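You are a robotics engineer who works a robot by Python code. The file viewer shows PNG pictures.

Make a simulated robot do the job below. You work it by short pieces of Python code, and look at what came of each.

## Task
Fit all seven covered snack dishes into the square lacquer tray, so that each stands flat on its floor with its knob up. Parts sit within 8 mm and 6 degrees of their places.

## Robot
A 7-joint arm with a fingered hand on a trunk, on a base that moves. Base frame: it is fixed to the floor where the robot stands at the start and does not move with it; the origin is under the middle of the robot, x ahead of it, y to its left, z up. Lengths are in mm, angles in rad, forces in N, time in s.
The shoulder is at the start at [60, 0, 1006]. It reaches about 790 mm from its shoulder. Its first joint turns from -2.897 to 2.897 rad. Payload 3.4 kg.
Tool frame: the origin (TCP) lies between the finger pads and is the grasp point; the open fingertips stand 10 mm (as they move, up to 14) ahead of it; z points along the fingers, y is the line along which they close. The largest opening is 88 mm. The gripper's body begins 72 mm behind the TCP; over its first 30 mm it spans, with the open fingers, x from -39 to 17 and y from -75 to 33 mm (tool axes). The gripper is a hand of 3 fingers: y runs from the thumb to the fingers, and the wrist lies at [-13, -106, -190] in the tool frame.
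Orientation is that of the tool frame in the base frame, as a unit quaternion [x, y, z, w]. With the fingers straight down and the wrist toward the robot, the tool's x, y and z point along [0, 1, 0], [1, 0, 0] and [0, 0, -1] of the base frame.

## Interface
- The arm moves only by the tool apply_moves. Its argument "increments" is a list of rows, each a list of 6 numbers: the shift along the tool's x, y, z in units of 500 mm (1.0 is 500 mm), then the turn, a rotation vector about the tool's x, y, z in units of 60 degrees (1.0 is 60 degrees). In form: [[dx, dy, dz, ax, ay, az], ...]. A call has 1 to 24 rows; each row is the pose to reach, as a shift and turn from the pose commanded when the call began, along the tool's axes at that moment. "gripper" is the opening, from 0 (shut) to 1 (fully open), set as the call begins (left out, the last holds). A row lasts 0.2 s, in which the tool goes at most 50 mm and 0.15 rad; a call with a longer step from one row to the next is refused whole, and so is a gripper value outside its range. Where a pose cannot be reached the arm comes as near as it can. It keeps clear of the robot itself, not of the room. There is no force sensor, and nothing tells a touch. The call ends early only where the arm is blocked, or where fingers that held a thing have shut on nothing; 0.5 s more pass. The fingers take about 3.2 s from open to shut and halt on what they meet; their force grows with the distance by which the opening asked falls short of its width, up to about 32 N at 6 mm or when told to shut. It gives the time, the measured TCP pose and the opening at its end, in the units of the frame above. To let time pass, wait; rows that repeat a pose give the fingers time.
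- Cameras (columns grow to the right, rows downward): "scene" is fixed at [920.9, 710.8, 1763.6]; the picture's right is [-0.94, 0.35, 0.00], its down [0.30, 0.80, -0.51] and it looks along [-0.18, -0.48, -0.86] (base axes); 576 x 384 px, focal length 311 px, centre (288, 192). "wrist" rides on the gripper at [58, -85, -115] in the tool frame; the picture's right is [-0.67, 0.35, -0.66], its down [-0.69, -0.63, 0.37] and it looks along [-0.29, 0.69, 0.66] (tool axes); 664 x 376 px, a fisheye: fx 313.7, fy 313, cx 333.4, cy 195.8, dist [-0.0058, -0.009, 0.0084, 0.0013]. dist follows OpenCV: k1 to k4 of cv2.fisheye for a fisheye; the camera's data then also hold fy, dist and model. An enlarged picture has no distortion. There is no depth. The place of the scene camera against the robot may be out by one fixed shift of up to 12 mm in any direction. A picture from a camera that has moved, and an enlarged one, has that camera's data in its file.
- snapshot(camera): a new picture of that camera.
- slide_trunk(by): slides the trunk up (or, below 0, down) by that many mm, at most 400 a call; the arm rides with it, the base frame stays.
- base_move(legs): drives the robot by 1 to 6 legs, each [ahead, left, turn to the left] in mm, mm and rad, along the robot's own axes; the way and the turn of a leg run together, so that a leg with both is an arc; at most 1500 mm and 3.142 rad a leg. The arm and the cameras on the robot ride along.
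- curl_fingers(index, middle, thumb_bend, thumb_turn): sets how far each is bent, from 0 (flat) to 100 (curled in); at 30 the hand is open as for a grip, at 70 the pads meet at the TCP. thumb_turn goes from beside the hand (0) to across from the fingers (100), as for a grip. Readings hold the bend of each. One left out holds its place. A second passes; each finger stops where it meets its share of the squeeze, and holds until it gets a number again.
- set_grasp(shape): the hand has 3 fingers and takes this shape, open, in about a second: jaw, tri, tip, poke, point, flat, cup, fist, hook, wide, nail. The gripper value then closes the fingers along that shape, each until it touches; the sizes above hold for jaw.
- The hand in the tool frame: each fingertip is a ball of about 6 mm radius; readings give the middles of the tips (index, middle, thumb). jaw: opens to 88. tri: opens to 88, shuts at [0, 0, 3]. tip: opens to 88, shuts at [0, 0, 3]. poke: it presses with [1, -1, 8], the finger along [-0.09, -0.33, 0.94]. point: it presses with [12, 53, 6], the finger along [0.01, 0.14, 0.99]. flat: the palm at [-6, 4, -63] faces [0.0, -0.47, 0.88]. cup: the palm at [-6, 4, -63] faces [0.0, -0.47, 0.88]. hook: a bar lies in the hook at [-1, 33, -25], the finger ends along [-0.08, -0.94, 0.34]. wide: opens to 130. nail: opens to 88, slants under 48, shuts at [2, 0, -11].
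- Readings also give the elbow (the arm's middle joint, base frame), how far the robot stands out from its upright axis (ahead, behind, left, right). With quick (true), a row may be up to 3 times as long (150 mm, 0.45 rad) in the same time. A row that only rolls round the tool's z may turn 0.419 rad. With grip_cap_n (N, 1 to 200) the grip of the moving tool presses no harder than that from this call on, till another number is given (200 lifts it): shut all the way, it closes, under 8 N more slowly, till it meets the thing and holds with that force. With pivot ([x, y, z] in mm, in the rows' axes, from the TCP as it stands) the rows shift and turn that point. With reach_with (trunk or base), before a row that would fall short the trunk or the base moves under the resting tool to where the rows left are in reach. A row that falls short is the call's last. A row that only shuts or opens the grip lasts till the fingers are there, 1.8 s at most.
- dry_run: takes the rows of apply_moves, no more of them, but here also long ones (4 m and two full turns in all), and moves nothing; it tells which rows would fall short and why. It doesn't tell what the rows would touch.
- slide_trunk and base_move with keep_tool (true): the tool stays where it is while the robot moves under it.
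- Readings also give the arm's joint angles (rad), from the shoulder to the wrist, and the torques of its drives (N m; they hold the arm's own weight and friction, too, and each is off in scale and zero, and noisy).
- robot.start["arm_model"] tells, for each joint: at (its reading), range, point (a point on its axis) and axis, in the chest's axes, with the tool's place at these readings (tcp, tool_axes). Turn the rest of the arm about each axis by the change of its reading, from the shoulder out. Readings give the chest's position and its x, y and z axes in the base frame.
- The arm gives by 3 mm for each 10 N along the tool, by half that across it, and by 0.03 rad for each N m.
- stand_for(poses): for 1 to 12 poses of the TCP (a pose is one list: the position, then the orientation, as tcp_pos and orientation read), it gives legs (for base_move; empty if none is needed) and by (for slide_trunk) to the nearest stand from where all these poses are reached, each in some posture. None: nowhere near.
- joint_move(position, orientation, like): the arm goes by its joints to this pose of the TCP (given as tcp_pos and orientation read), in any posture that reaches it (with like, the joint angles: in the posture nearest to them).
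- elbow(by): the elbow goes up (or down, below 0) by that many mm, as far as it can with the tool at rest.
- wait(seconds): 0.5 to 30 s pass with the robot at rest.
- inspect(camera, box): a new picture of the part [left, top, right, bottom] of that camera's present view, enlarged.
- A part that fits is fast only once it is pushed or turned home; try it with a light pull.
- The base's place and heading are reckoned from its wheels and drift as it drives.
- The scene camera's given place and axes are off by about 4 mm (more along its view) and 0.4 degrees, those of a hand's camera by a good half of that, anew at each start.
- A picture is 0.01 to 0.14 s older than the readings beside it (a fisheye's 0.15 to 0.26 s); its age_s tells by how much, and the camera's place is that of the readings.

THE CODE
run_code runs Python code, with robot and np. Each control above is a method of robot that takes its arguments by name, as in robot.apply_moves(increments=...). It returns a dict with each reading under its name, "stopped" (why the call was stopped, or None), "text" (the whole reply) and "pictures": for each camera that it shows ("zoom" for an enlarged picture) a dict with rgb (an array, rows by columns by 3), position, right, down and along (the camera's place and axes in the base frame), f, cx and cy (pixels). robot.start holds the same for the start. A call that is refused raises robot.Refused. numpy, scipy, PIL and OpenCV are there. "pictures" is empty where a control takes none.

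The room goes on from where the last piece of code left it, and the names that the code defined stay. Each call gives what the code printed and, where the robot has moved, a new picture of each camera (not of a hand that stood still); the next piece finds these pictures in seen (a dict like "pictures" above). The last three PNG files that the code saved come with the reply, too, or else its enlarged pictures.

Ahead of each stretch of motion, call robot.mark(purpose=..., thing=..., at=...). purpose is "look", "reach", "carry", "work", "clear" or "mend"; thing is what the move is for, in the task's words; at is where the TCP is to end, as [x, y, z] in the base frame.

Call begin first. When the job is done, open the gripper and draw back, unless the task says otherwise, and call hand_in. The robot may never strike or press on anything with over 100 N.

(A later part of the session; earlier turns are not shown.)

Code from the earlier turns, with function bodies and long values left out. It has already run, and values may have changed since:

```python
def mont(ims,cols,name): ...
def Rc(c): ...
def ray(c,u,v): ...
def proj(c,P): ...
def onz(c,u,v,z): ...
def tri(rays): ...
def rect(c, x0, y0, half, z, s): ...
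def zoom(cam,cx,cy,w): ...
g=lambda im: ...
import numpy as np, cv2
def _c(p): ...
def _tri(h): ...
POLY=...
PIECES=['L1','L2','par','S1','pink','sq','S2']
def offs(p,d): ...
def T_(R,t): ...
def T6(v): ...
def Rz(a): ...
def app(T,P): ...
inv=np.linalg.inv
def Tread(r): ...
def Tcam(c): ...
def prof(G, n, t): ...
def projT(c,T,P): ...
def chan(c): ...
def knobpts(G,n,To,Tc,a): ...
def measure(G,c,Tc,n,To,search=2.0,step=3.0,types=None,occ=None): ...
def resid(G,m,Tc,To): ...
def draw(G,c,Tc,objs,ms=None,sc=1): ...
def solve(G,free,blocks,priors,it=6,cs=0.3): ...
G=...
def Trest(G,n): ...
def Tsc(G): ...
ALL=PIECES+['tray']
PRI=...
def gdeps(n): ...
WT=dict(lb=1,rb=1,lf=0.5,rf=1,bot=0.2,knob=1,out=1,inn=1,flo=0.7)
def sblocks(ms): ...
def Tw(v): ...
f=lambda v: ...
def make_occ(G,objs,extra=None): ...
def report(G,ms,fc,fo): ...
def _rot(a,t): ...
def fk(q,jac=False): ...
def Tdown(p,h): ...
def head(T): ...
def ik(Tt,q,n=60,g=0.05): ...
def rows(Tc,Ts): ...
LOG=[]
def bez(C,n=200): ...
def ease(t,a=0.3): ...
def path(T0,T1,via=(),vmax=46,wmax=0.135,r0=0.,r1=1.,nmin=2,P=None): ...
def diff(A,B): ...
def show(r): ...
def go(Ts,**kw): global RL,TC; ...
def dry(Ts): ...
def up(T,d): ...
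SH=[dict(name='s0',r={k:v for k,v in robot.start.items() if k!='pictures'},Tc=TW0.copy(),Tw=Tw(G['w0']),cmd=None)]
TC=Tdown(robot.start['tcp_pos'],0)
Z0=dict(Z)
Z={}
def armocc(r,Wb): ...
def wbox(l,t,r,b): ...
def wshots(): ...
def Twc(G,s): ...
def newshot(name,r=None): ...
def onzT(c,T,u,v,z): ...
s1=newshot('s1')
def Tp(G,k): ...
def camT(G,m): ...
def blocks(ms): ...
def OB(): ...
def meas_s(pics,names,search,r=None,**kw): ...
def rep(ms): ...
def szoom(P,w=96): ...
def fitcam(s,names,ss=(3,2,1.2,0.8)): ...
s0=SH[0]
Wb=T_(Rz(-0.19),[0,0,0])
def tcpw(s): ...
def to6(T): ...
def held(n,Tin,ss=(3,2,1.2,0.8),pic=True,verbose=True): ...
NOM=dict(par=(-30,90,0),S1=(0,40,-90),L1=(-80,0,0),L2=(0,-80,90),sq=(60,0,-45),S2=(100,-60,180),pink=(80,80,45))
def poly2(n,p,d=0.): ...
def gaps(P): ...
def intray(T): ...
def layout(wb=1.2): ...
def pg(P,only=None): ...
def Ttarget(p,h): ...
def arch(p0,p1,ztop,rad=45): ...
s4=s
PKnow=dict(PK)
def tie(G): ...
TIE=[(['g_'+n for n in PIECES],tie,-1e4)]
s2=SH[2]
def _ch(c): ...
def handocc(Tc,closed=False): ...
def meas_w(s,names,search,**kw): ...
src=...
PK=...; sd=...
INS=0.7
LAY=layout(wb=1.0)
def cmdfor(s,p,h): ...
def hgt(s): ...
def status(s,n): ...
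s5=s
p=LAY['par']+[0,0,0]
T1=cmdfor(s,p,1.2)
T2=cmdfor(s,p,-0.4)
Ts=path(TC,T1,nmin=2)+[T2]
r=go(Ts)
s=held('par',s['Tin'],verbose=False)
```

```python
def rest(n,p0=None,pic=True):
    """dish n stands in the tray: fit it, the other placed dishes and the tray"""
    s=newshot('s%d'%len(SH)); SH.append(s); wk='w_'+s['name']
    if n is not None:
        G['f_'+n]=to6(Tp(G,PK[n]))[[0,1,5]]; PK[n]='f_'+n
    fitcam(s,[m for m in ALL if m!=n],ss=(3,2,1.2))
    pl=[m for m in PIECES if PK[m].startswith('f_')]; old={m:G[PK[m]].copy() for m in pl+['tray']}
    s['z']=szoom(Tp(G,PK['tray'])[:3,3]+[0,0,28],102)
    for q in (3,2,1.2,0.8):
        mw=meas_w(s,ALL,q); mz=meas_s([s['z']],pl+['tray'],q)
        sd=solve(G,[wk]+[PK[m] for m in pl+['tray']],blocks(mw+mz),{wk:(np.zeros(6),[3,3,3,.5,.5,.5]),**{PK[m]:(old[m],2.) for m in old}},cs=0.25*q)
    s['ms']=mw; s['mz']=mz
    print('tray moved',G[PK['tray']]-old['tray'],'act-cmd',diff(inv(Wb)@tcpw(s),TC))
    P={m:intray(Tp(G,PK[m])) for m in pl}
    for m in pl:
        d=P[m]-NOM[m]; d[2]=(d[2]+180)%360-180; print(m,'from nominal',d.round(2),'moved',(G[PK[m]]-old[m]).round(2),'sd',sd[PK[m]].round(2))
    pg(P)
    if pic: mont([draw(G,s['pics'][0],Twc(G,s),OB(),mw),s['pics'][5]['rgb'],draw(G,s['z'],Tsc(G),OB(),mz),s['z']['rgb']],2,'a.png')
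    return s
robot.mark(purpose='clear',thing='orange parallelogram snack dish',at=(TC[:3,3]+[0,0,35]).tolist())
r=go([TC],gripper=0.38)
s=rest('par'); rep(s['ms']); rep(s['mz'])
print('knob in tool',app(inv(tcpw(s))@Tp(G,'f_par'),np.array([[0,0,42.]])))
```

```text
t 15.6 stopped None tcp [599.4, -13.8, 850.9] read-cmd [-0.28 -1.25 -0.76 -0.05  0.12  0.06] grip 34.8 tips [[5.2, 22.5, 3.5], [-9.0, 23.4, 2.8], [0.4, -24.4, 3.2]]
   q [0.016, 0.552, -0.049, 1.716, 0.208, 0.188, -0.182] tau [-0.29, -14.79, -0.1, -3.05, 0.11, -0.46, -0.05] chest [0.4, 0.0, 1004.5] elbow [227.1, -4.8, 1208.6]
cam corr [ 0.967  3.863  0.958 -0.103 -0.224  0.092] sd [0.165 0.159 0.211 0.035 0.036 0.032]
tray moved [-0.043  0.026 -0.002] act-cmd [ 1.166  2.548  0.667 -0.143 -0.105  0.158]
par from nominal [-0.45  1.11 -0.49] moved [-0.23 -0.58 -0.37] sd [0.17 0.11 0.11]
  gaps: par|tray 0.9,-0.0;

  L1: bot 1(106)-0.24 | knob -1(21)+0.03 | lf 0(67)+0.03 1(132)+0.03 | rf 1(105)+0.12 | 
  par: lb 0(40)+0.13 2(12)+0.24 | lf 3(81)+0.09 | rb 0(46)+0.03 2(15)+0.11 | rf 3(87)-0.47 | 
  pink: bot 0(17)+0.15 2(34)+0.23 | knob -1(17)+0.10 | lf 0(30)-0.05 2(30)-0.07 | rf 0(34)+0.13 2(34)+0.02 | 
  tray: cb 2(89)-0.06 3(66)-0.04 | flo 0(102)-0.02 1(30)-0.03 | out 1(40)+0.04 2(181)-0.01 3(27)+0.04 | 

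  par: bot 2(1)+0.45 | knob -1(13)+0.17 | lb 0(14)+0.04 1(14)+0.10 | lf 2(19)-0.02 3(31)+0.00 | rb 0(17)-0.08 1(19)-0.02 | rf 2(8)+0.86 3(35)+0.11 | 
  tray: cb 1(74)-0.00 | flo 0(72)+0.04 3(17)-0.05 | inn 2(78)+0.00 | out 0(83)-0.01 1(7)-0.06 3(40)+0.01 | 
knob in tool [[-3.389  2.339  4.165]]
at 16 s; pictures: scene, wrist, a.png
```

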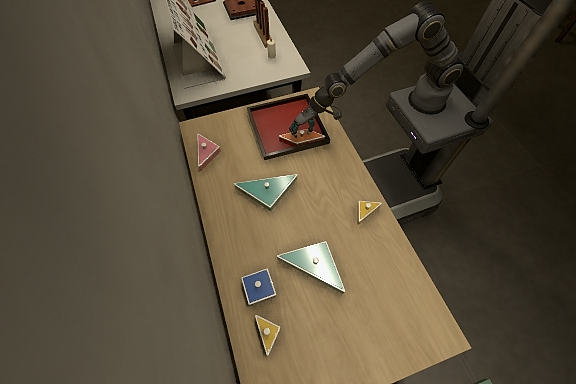

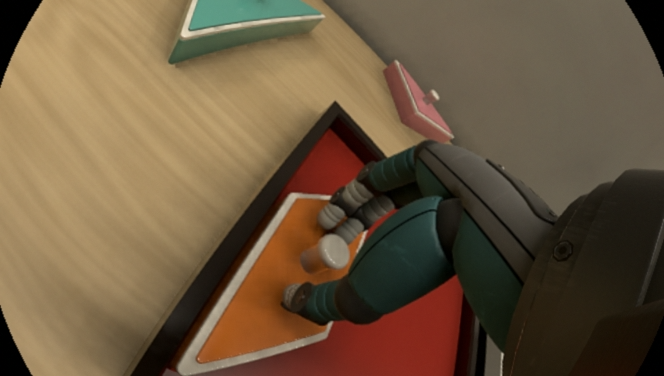

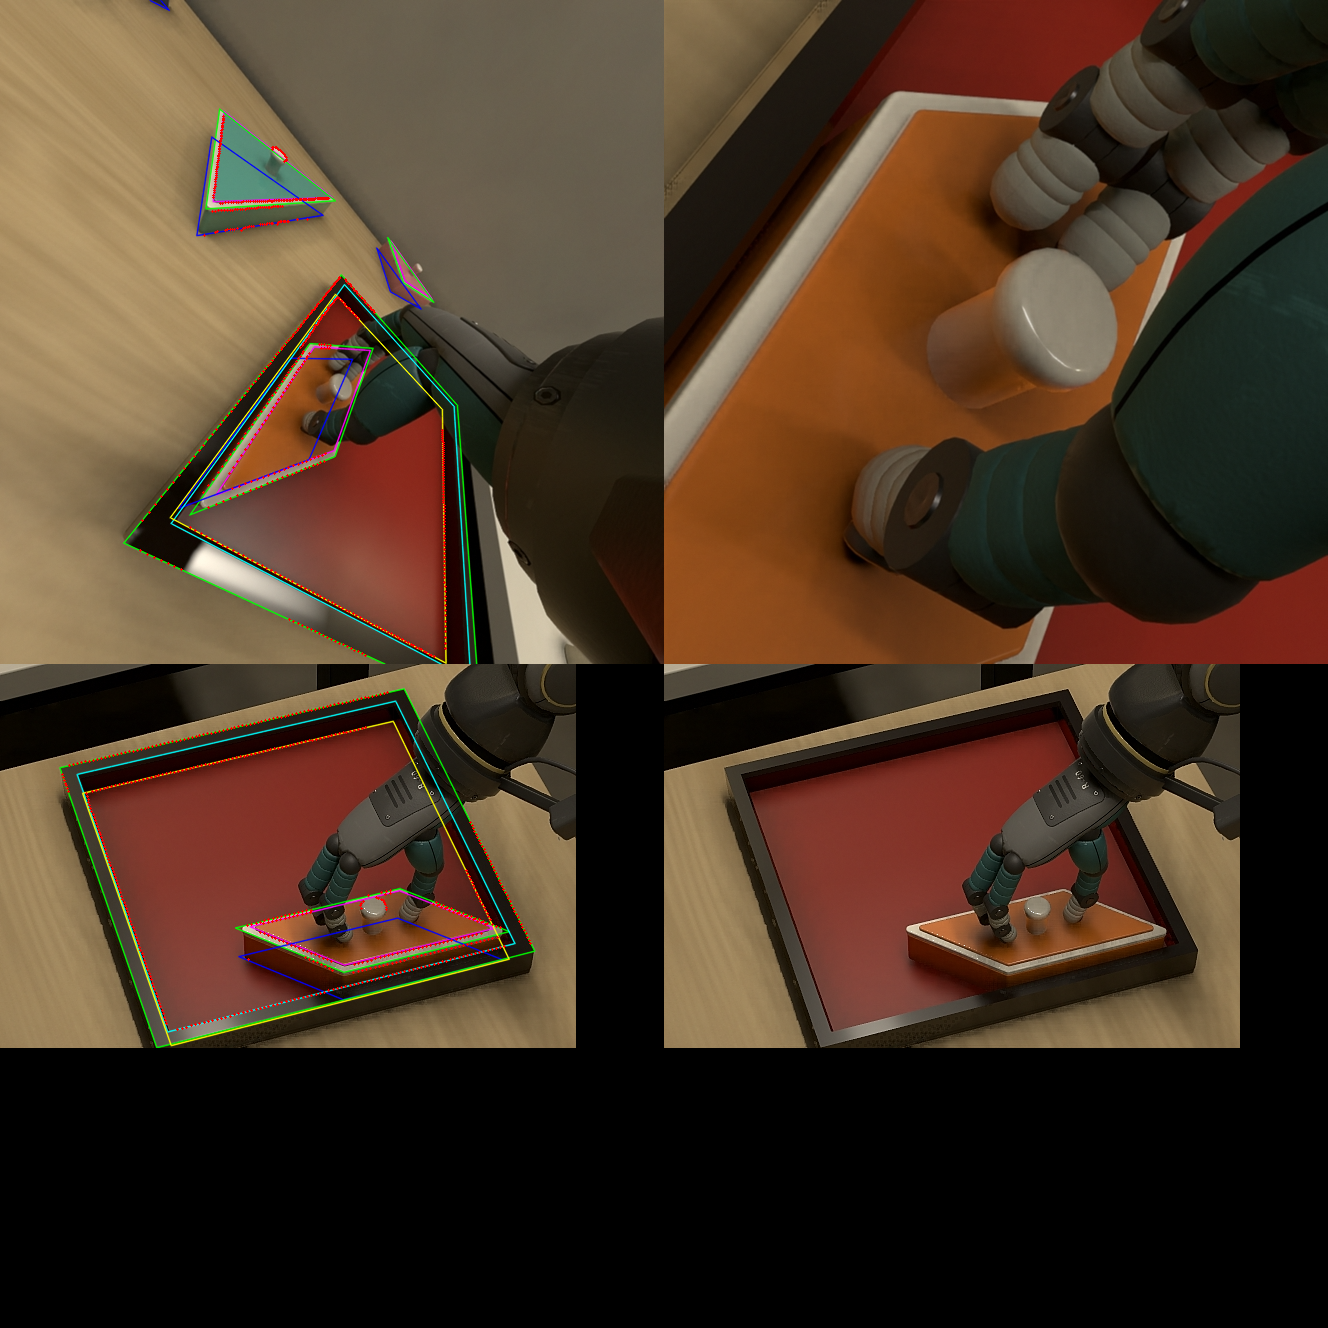

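```python
Wb[:3,3]+=[1.3,2.0,0.4]
KN=np.array([-3.2,0.8,3.4])      # where the stem point (42 mm up the dish) should lie in the tool
def graspT(n,h):
    k=app(inv(Wb)@Tp(G,PK[n]),np.array([[0,0,42.]]))[0]; T=Tdown(k,h); T[:3,3]-=T[:3,:3]@KN; return T
def check_table(names=None):
    for n in names or [m for m in PIECES if PK[m].startswith('p_')]:
        z=szoom(Tp(G,PK[n])[:3,3]+[0,0,28]); old=G[PK[n]].copy(); G2={k:v.copy() for k,v in G.items()}
        ms=meas_s([z],[n],1.2); solve(G2,[PK[n]],blocks(ms),{PK[n]:(old,2.)})
        rr=np.concatenate([resid(G2,m,Tsc(G2),Tp(G2,m['pk'])) for m in ms]) if ms else np.zeros(0)
        print(n,'moved',(G2[PK[n]]-old).round(2),'good edges',int((abs(rr)<0.3).sum()),'of',len(rr))
def at_knob(n):
    s=newshot('s%d'%len(SH)); SH.append(s); check_table(); fitcam(s,ALL,ss=(4,3,2,1.2,0.8))
    s['Tin']=inv(tcpw(s))@Tp(G,PK[n]); s['kn']=app(s['Tin'],np.array([[0,0,42.]]))[0]
    rep([m for m in s['ms'] if m['n']==n]); print('act-cmd',diff(inv(Wb)@tcpw(s),TC),'knob in tool',s['kn'],'off',s['kn']-KN)
    z=szoom(Tp(G,PK[n])[:3,3]+[0,0,40])
    mont([draw(G,s['pics'][0],Twc(G,s),OB(),s['ms']),s['pics'][5]['rgb'],draw(G,z,Tsc(G),OB())],3,'a.png'); return s
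T1=graspT('S1',38)
Ts=path(TC,T1,P=arch(TC[:3,3],T1[:3,3],903,rad=55),vmax=42,r0=0.1,r1=0.85)
print(np.array([[*T[:3,3],head(T)] for T in Ts]).round(1))
if dry(Ts):
    robot.mark(purpose='reach',thing='small yellow triangle snack dish',at=T1[:3,3].tolist())
    r=go(Ts); s=at_knob('S1')
```

```text
[[599.7 -12.6 855.9  -3.1]
 [599.6 -12.3 868.5  -3.1]
 [598.5  -7.9 888.9  -3.1]
 [592.3  16.9 901.7  -0.4]
 [583.2  53.5 903.    4.2]
 [573.4  92.8 903.    9.1]
 [563.6 132.1 903.   13.9]
 [553.8 171.3 903.   18.8]
 [544.  210.6 903.   23.7]
 [534.2 249.9 903.   28.6]
 [524.4 289.2 903.   33.5]
 [515.4 325.7 899.9  38. ]
 [510.4 345.5 880.7  38. ]
 [509.8 347.9 859.8  38. ]
 [509.8 348.  847.2  38. ]
 [509.8 348.  843.   38. ]]
16 every row is in reach
t 19.3 stopped None tcp [509.1, 348.2, 842.5] read-cmd [-0.69  0.19 -0.47 -0.2  -0.16 -0.21] grip 33.6 tips [[5.2, 22.5, 3.5], [-9.0, 23.4, 2.8], [0.1, -23.4, 2.5]]
   q [-0.592, 0.681, 0.049, 1.511, -0.019, 0.304, -0.026] tau [-0.41, -16.41, 0.28, -3.06, 0.14, -0.52, -0.05] chest [-0.2, 1.1, 1005.5] elbow [218.2, 105.6, 1186.2]
L1 moved [ 0.05 -0.02  0.01] good edges 284 of 286
L2 moved [ 0.01  0.   -0.  ] good edges 266 of 276
S1 moved [-0.07 -0.05  0.03] good edges 37 of 43
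pink moved [ 0.01 -0.01  0.01] good edges 244 of 270
sq moved [-0.01 -0.01  0.01] good edges 168 of 173
S2 moved [-0.02  0.03  0.  ] good edges 162 of 162
cam corr [1.069 0.196 3.164 0.105 0.014 0.224] sd [0.502 0.331 0.604 0.096 0.073 0.043]

  S1: lf 1(52)+0.06 2(22)+0.33 | rf 1(63)-0.25 2(31)-0.03 | 
act-cmd [ 0.33   1.007  2.678 -0.098 -0.142  0.016] knob in tool [-3.773 -0.086  6.089] off [-0.573 -0.886  2.689]
at 19 s; pictures: scene, wrist, a.png
```

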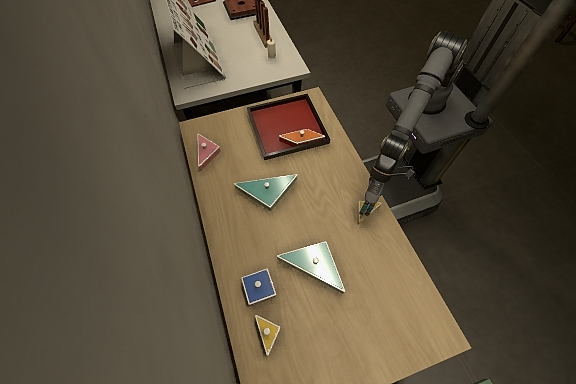

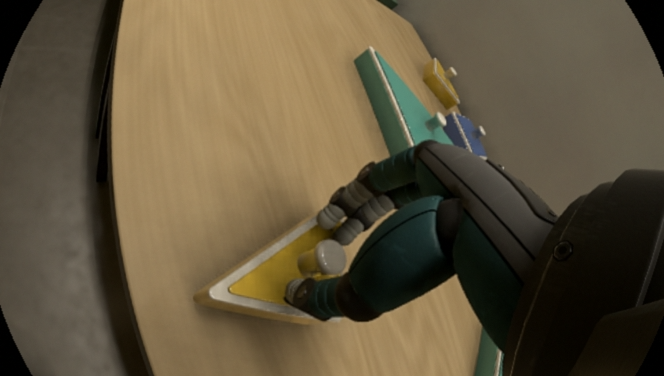

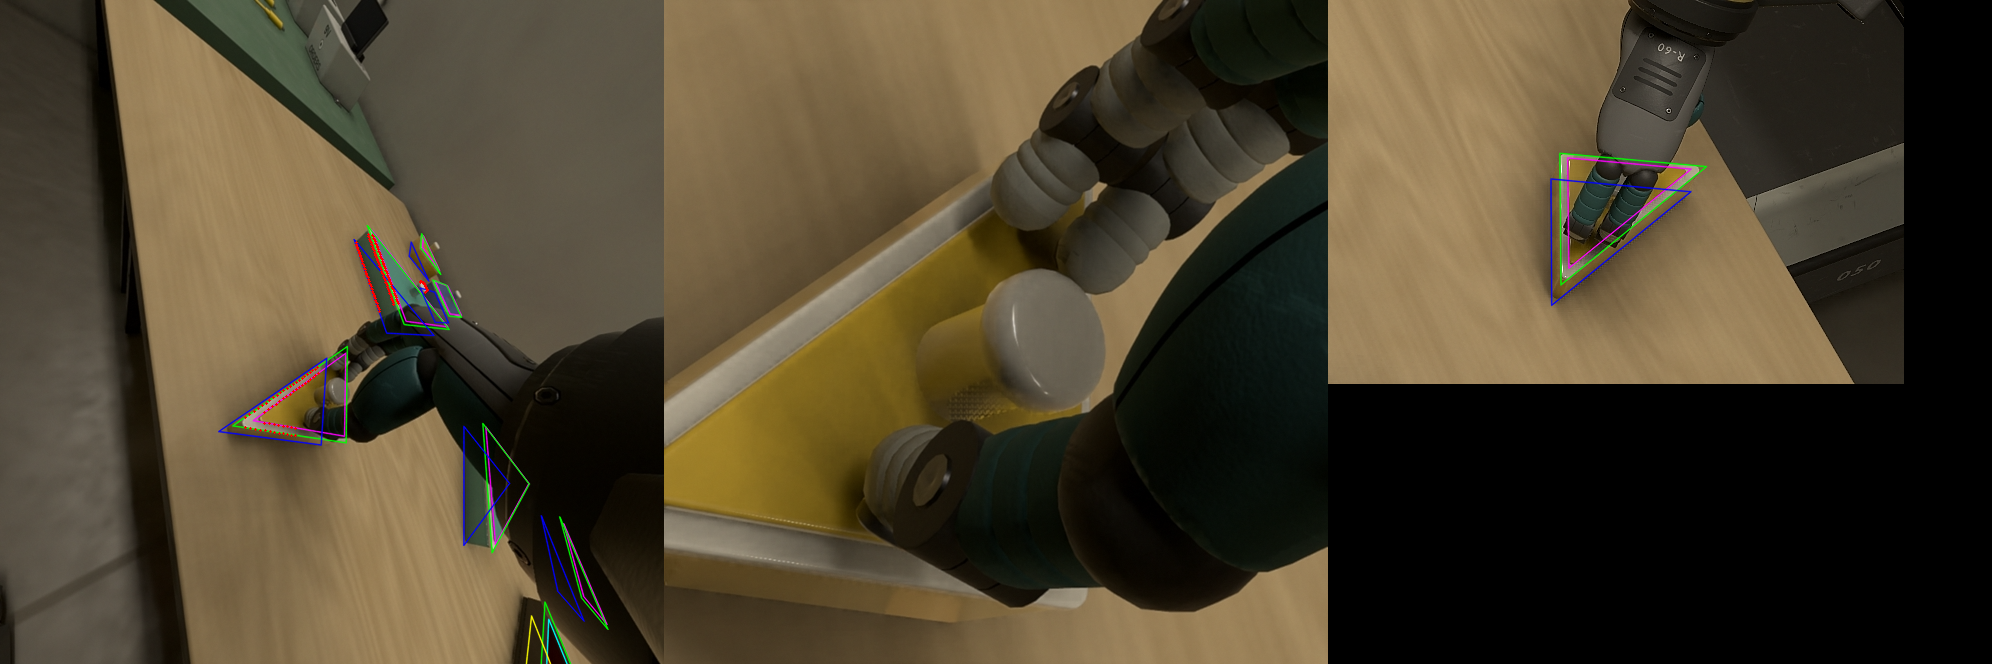

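```python
d=np.array([-0.4,-0.7,1.4])
T1=TC@T_(np.eye(3),d)
r=go([T1]*7,gripper=0.0,grip_cap_n=9)
s=held('S1',T_(np.eye(3),-d)@s['Tin'],verbose=False); print(r['bend'])
```

```text
t 21.3 stopped None tcp [509.5, 346.6, 843.0] read-cmd [ 0.02 -0.66  1.43 -0.05  0.15 -0.05] grip 1.8 tips [[4.5, 7.7, 3.4], [-9.8, 9.3, 4.1], [0.5, -9.9, 3.1]]
   q [-0.588, 0.677, 0.052, 1.518, -0.019, 0.302, -0.03] tau [0.01, -15.56, -0.11, -2.73, -0.01, -0.59, -0.06] chest [-0.6, 0.9, 1005.5] elbow [218.2, 108.5, 1186.5]
cam corr [-1.43   1.211  0.108 -0.023 -0.208  0.083] sd [1.266 1.128 0.934 0.11  0.092 0.111]
dish [508.632 356.137 806.402   0.162  -0.032 -71.877] sd [0.86 1.15 1.37 1.94 1.03 0.3 ]
act-cmd [-0.591  0.538  1.681 -0.072 -0.08   0.073] knob in tool [-3.757  2.056  3.427] change in hand [-0.348  1.557 -1.263 -0.157  0.049  0.065]
[68.0, 67.0, 70.0, 100.0]
at 21 s; pictures: scene, wrist, a.png
```

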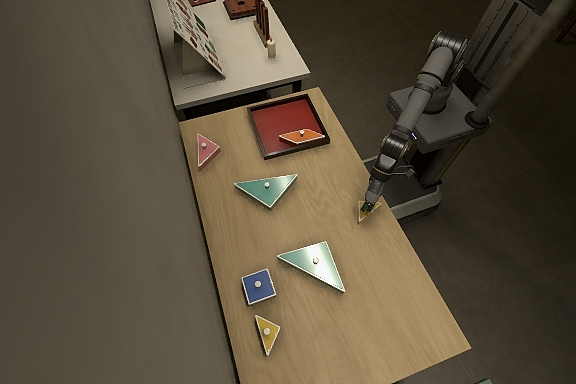

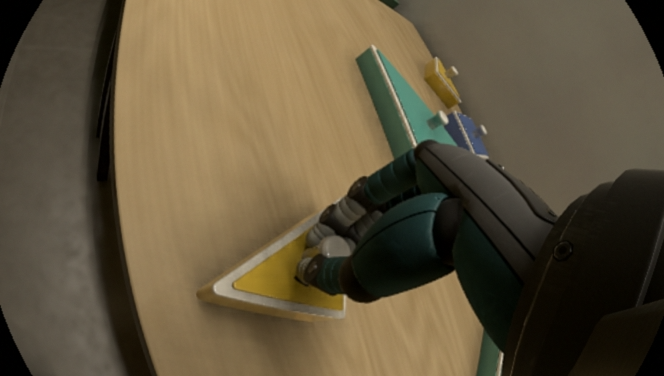

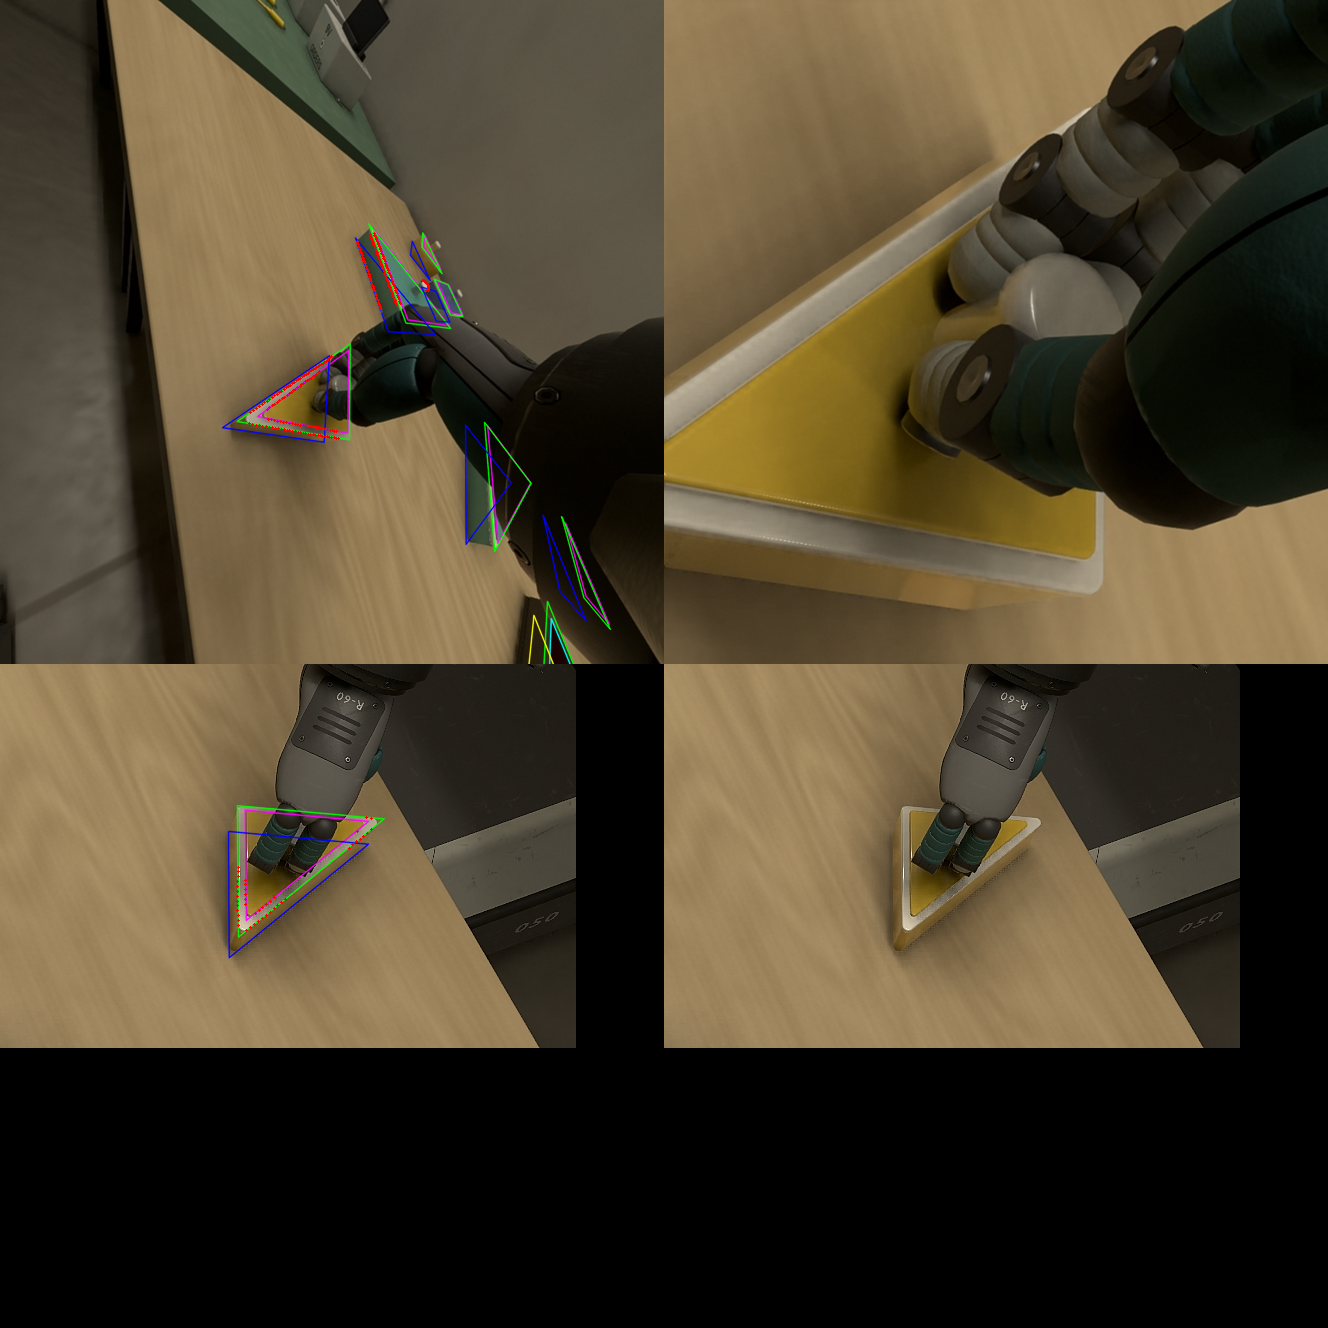

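```python
def sdpoly(p,L):
    a=p; b=np.roll(p,-1,0); e=b-a; v=L[:,None,:]-a[None]; t=np.clip((v*e).sum(2)/(e*e).sum(1),0,1)
    d=np.linalg.norm(v-t[...,None]*e,axis=2).min(1); ins=((v[...,0]*e[:,1]-v[...,1]*e[:,0])<0).all(1)
    return np.where(ins,-d,d)
def clearance(Ts,n=None,Tin=None):
    if n is None: Pl=np.array([[5,23,10],[-9,24,10],[0,-24,10],[8,32,6],[-12,32,6],[0,-32,6.]])
    else:
        q,_=offs(POLY[n],-INS); Pl=np.vstack([np.c_[a+np.linspace(0.04,0.96,25)[:,None]*(b-a),np.zeros(25)] for a,b in zip(q,np.roll(q,-1,0))]); Pl=app(Tin,np.vstack([Pl,Pl*0.66,Pl*0.33]))
    out=[]; prev=TC
    for T in Ts:
        P0=app(Wb@prev,Pl); P1=app(Wb@T,Pl); P=np.vstack([P0+(P1-P0)*u for u in (0.33,0.66,1)]); prev=T; best=(999,'')
        for m,To in OB().items():
            if m==n: continue
            L=app(inv(To),P); sd=sdpoly(POLY[m],L[:,:2]); box=lambda a,b:np.hypot(np.maximum(a,0),np.maximum(b,0))+np.minimum(np.maximum(a,b),0)
            d=box(np.maximum(1.2-sd,sd-14),L[:,2]-26).min() if m=='tray' else min(box(sd+INS,L[:,2]-32).min(),box(np.hypot(L[:,0],L[:,1])-9,L[:,2]-55).min())
            best=min(best,(round(float(d),1),m))
        out.append(best)
    print('clear',' '.join('%s:%.0f'%(m,d) for d,m in out)); return out
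LAY=layout(wb=1.2); print({n:(LAY[n]-NOM[n]).round(2) for n in LAY}); pg(LAY)
Tin=s['Tin']
T1=inv(Wb)@Ttarget(LAY['S1']+[0,-8,0],8)@inv(Tin); T1=Tdown(T1[:3,3],head(T1))
Ts=path(TC,T1,P=arch(TC[:3,3],T1[:3,3],TC[2,3]+82,rad=45),vmax=38,r0=0.15,r1=0.8)
print(T1[:3,3],head(T1)); cl=clearance(Ts,'S1',Tin)
if dry(Ts) and min(cl)[0]>6:
    robot.mark(purpose='carry',thing='small yellow triangle snack dish',at=(inv(Wb)@Ttarget(LAY['S1'],0)@inv(Tin))[:3,3].tolist())
    r=go(Ts); print(r['bend'])
    s=held('S1',Tin); status(s,'S1')
```

```text
{'par': array([-0.45,  1.11, -0.49]), 'L1': array([-1.02,  0.23, -0.04]), 'L2': array([-1.24, -1.02, -0.03]), 'S1': array([ 0.3 ,  0.08, -0.33]), 'pink': array([ 0.74,  0.63, -0.15]), 'sq': array([ 0.54, -1.05, -0.15]), 'S2': array([ 0.88, -1.94, -0.04])}
  gaps: L1|L2 2.2,2.1; L1|par 2.4,3.0; L1|S1 2.1,2.5; L1|tray 0.9,0.7; L2|sq 2.5,2.7; L2|S2 2.3,2.3; L2|tray 0.9,0.7; par|S1 2.3,2.0; par|pink 2.6,2.2; par|tray 0.9,-0.0; S1|sq 2.4,2.2; pink|sq 2.6,2.6; pink|tray 1.3,1.0; pink|tray 1.3,1.0; sq|S2 2.4,2.2; S2|tray 1.0,0.9;
[626.562 -72.944 859.237] 16.496673269938455
clear L2:128 L2:128 L2:128 L2:128 L2:130 L2:134 L2:143 L1:143 L1:116 L1:89 L1:68 par:54 par:28 par:17 par:17 par:16 par:17 par:10 par:10 par:10 par:10
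21 every row is in reach
t 26.0 stopped None tcp [626.1, -75.0, 859.2] read-cmd [-0.46 -2.06 -0.04 -0.09  0.07  0.02] grip 0.5 tips [[5.4, 7.0, 3.5], [-9.5, 8.6, 4.6], [1.4, -10.3, 2.8]]
   q [0.4, 0.737, 0.223, 1.381, 0.372, 0.508, -0.84] tau [-0.1, -18.1, 1.81, -3.5, 0.46, -0.56, -0.06] chest [-0.4, 0.2, 1004.9] elbow [247.2, -71.2, 1177.2]
[69.0, 67.0, 70.0, 100.0]
cam corr [-0.25   0.224  0.772  0.062 -0.064  0.016] sd [0.146 0.157 0.153 0.032 0.036 0.027]

  L1: bot 1(152)-0.06 | knob -1(21)+0.10 | lb 0(49)+0.40 | lf 1(141)+0.08 | rb 0(55)-0.01 | rf 1(146)+0.03 | 
  S1: lf 1(76)+0.28 2(81)+0.33 | rb 0(6)-0.63 | rf 1(110)-0.14 2(97)-0.18 | 
  par: knob -1(33)+0.11 | lb 2(43)+0.18 3(48)+0.12 | lf 0(23)-0.13 1(81)+0.22 | rb 2(50)+0.05 3(51)-0.06 | rf 0(27)-0.02 1(94)-0.23 | 
  pink: bot 2(26)+0.19 | knob -1(17)+0.05 | lf 2(30)-0.07 | rf 2(31)+0.02 | 
  tray: flo 0(86)-0.05 1(74)-0.05 2(47)+0.04 3(41)+0.05 | out 0(85)+0.01 1(85)-0.03 2(137)-0.14 3(14)-0.02 | 

  S1: knob -1(5)+0.06 | lb 0(9)+0.01 2(9)+0.06 | lf 1(28)-0.04 | rb 0(12)+0.04 2(12)-0.04 | rf 1(34)+0.09 | 
dish [622.97  -67.214 821.236   1.179   1.631 -96.706] sd [0.31 0.5  0.27 0.92 0.46 0.35]
act-cmd [-0.577 -1.672  0.794 -0.035  0.001  0.024] knob in tool [-3.946  2.804  5.392] change in hand [ 0.844 -0.226  1.94   1.382  1.378  3.271]
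off target [-0.96 -8.82 -3.25] height 6.85 tilt [1.179 1.631]
  gaps: L1|S1 -5.9,-1.1; par|S1 7.9,14.0; S1|sq -2.2,-6.8;
at 26 s; pictures: scene, wrist, a.png
```

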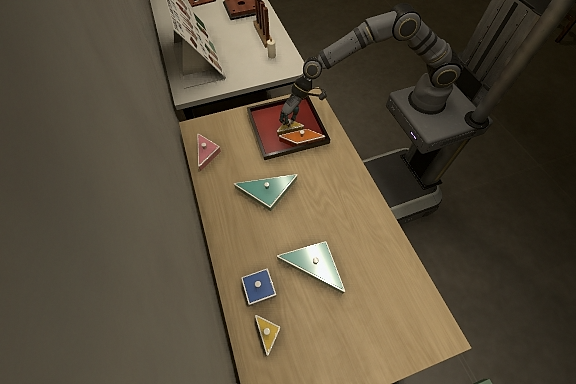

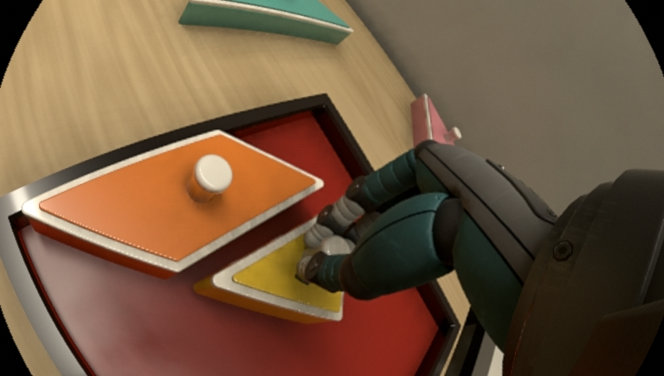

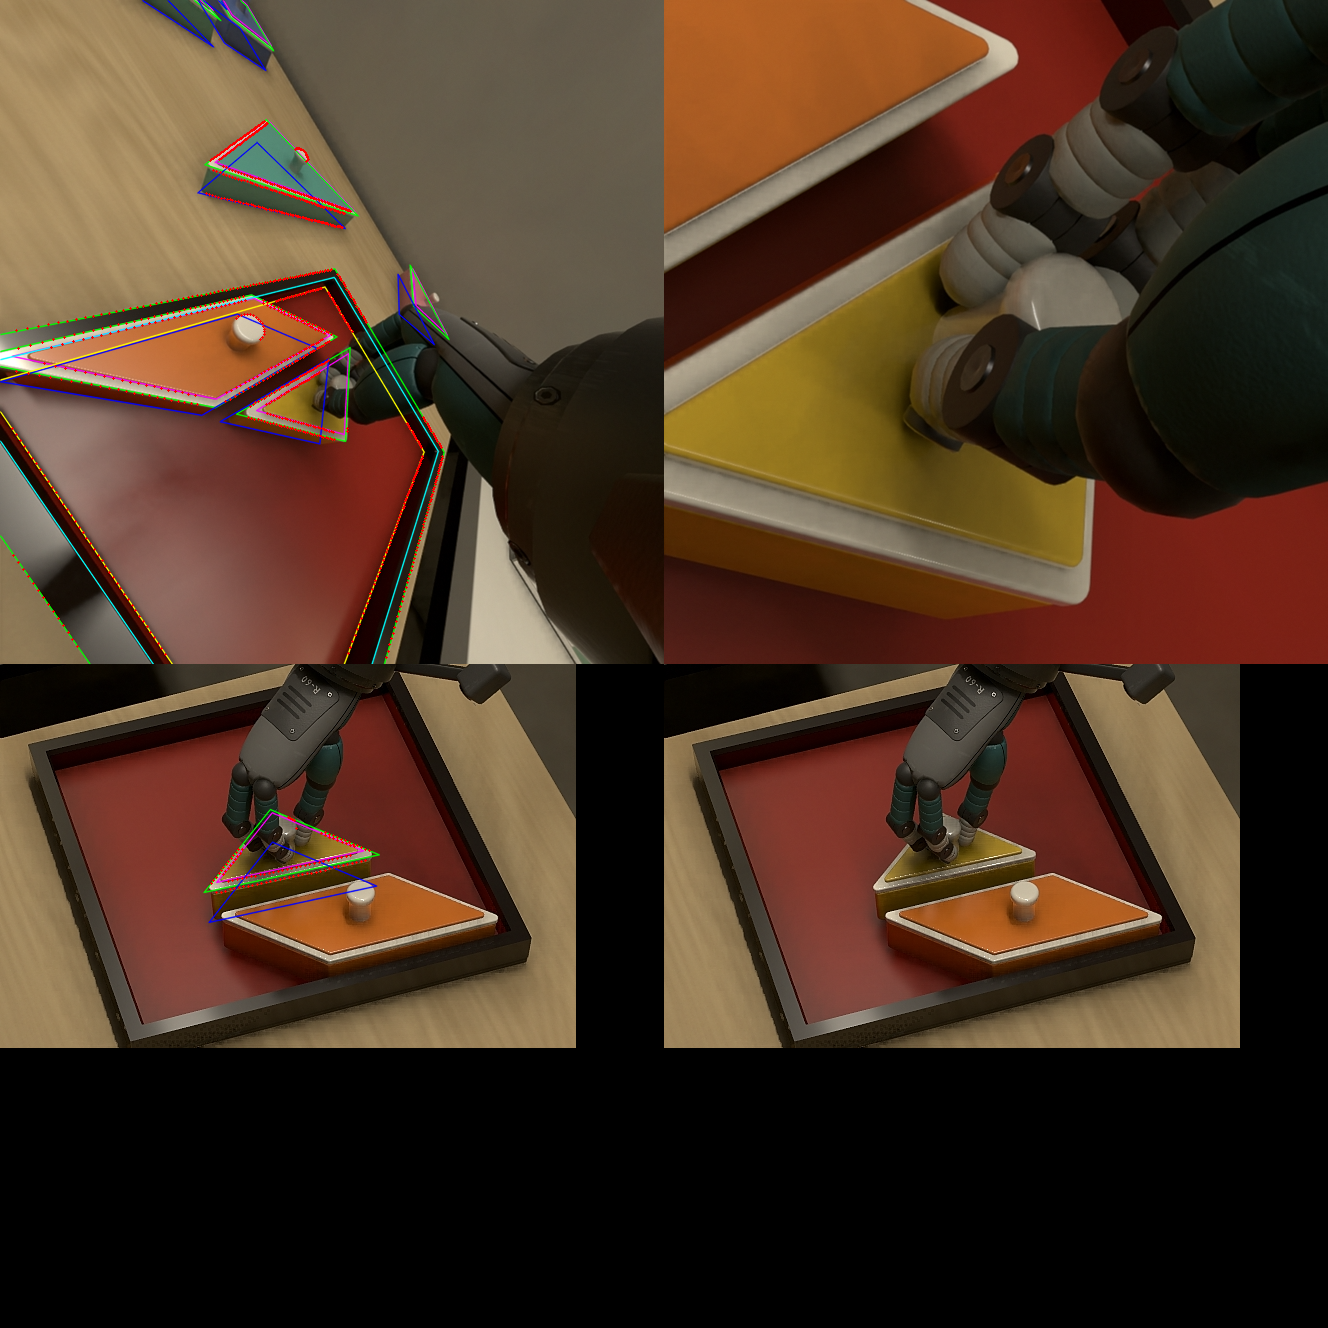

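```python
LAY['S1']=LAY['S1']+[0,0.7,-0.1]
p=LAY['S1']
T1=cmdfor(s,p,1.5); T2=cmdfor(s,p,-0.3)
Ts=path(TC,T1,nmin=3)+[T2]
r=go(Ts); s=held('S1',s['Tin'],verbose=False); status(s,'S1')
```

```text
t 28.0 stopped None tcp [627.1, -63.7, 851.5] read-cmd [ 0.68 -0.97 -0.43 -0.13  0.17 -0.02] grip 0.6 tips [[5.4, 7.0, 3.5], [-9.5, 8.6, 4.6], [0.5, -10.9, 3.3]]
   q [0.414, 0.742, 0.269, 1.412, 0.374, 0.457, -0.911] tau [-1.01, -16.44, 1.68, -3.33, 0.31, -0.28, 0.07] chest [-0.6, 0.1, 1004.9] elbow [245.3, -72.0, 1175.2]
cam corr [-0.941 -0.752 -0.038 -0.014 -0.186  0.07 ] sd [0.16  0.126 0.167 0.028 0.043 0.029]
dish [624.875 -58.137 813.953  -0.188   0.197 -93.985] sd [0.33 0.53 0.27 0.86 0.52 0.36]
act-cmd [ 0.163 -1.62  -0.144 -0.149 -0.018  0.042] knob in tool [-4.211  2.63   4.587] change in hand [-0.265 -0.341 -0.809  0.239 -0.01   0.443]
off target [ 0.45 -0.35 -0.43] height -0.44 tilt [-0.188  0.197]
  gaps: L1|S1 2.5,3.6; par|S1 1.4,2.2; S1|sq 2.6,1.6;
at 28 s; pictures: scene, wrist, a.png
```

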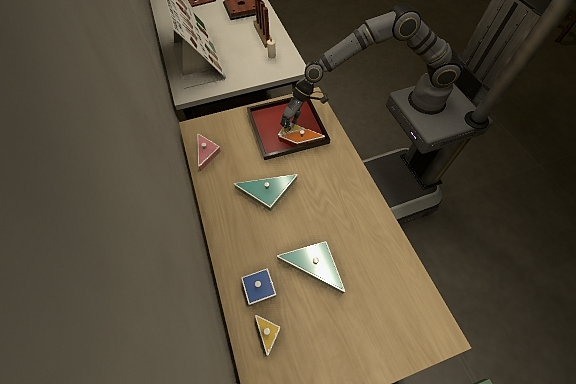

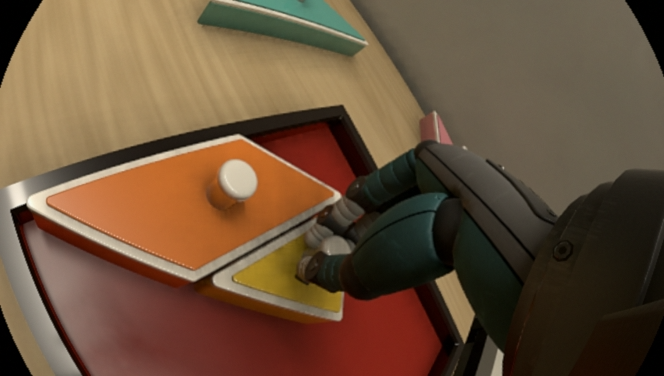

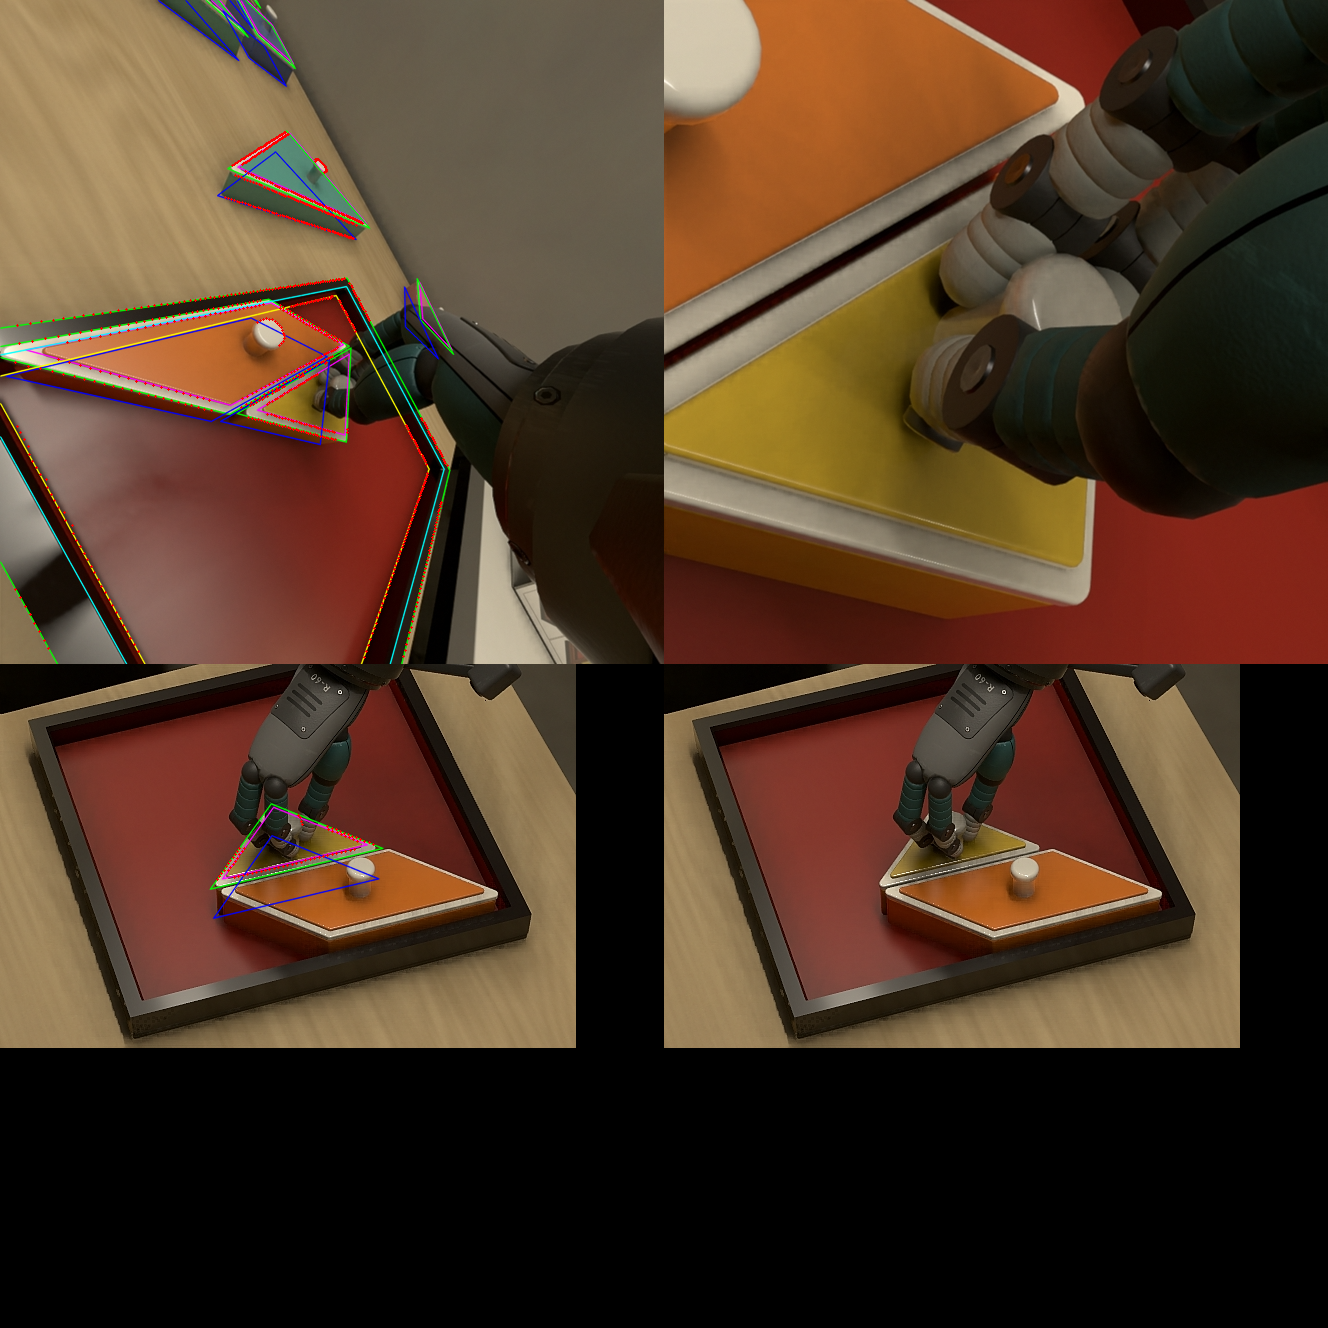

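```python
robot.mark(purpose='clear',thing='small yellow triangle snack dish',at=(TC[:3,3]+[0,0,50]).tolist())
r=go([TC],gripper=0.38)
s=rest('S1'); rep([m for m in s['ms'] if m['n'] in('S1','par')]); rep(s['mz'])
LAY=layout(wb=1.2); print({n:(LAY[n]-NOM[n]).round(2) for n in LAY}); pg(LAY)
```

```text
t 29.9 stopped None tcp [627.5, -64.1, 849.9] read-cmd [ 1.08 -1.37 -2.03 -0.13  0.17 -0.02] grip 30.3 tips [[5.0, 17.6, 1.3], [-9.2, 20.4, 2.2], [-0.6, -16.5, 0.9]]
   q [0.415, 0.745, 0.269, 1.414, 0.374, 0.456, -0.913] tau [-0.34, -16.86, 1.59, -3.54, 0.32, -0.46, -0.03] chest [-0.4, 0.2, 1004.9] elbow [250.1, -73.0, 1177.0]
cam corr [-1.324  0.449  0.645  0.015 -0.153  0.087] sd [0.164 0.132 0.174 0.029 0.044 0.03 ]
tray moved [-0.003  0.039 -0.014] act-cmd [ 0.123 -0.514 -1.134 -0.146  0.012  0.018]
par from nominal [-0.43  1.35 -0.41] moved [0.05 0.29 0.07] sd [0.17 0.13 0.11]
S1 from nominal [ 3.27  1.13 -2.33] moved [ 2.56  0.6  -1.49] sd [0.55 0.24 0.56]
  gaps: par|S1 -0.6,3.1; par|tray 0.7,-0.1;

  S1: lf 1(42)-0.32 2(18)+0.01 | rf 2(26)-0.32 | 
  par: knob -1(40)+0.00 | lb 1(66)+0.16 2(42)+0.28 3(51)+0.24 | lf 0(25)-0.11 | rb 1(60)-0.00 2(44)+0.12 3(55)+0.05 | rf 0(30)-0.04 | 

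  S1: knob -1(1)+0.62 | lb 0(7)-0.34 | lf 1(19)-0.30 | rb 0(11)-0.17 | 
  par: knob -1(17)+0.17 | lb 0(20)+0.23 1(25)+0.63 | lf 2(19)-0.60 3(31)-0.21 | rb 0(23)+0.02 1(26)-0.26 | rf 2(23)+0.58 3(35)-0.11 | 
  tray: cb 1(74)-0.00 | flo 0(48)+0.03 3(57)-0.02 | inn 2(78)+0.05 | out 0(54)-0.02 1(6)-0.10 3(71)-0.02 | 
{'par': array([-0.43,  1.35, -0.41]), 'S1': array([ 3.27,  1.13, -2.33]), 'L1': array([-1.19,  1.6 ,  0.01]), 'L2': array([-3.15, -1.18, -0.04]), 'pink': array([ 0.76,  0.57, -0.26]), 'sq': array([ 1.51, -3.12, -0.86]), 'S2': array([ 1.13, -4.65, -0.14])}
  gaps: L1|L2 1.9,2.0; L1|par 1.8,2.3; L1|S1 3.3,6.4; L1|tray 0.6,0.6; L2|sq 2.8,3.9; L2|S2 1.9,2.1; L2|tray 0.7,0.6; par|S1 -0.6,3.1; par|pink 2.3,2.1; par|tray 0.7,-0.1; S1|sq 3.7,1.7; pink|sq 2.8,3.6; pink|tray 1.4,0.9; pink|tray 1.4,0.9; sq|S2 2.7,1.7; S2|tray 0.8,0.5;
at 30 s; pictures: scene, wrist, a.png
```

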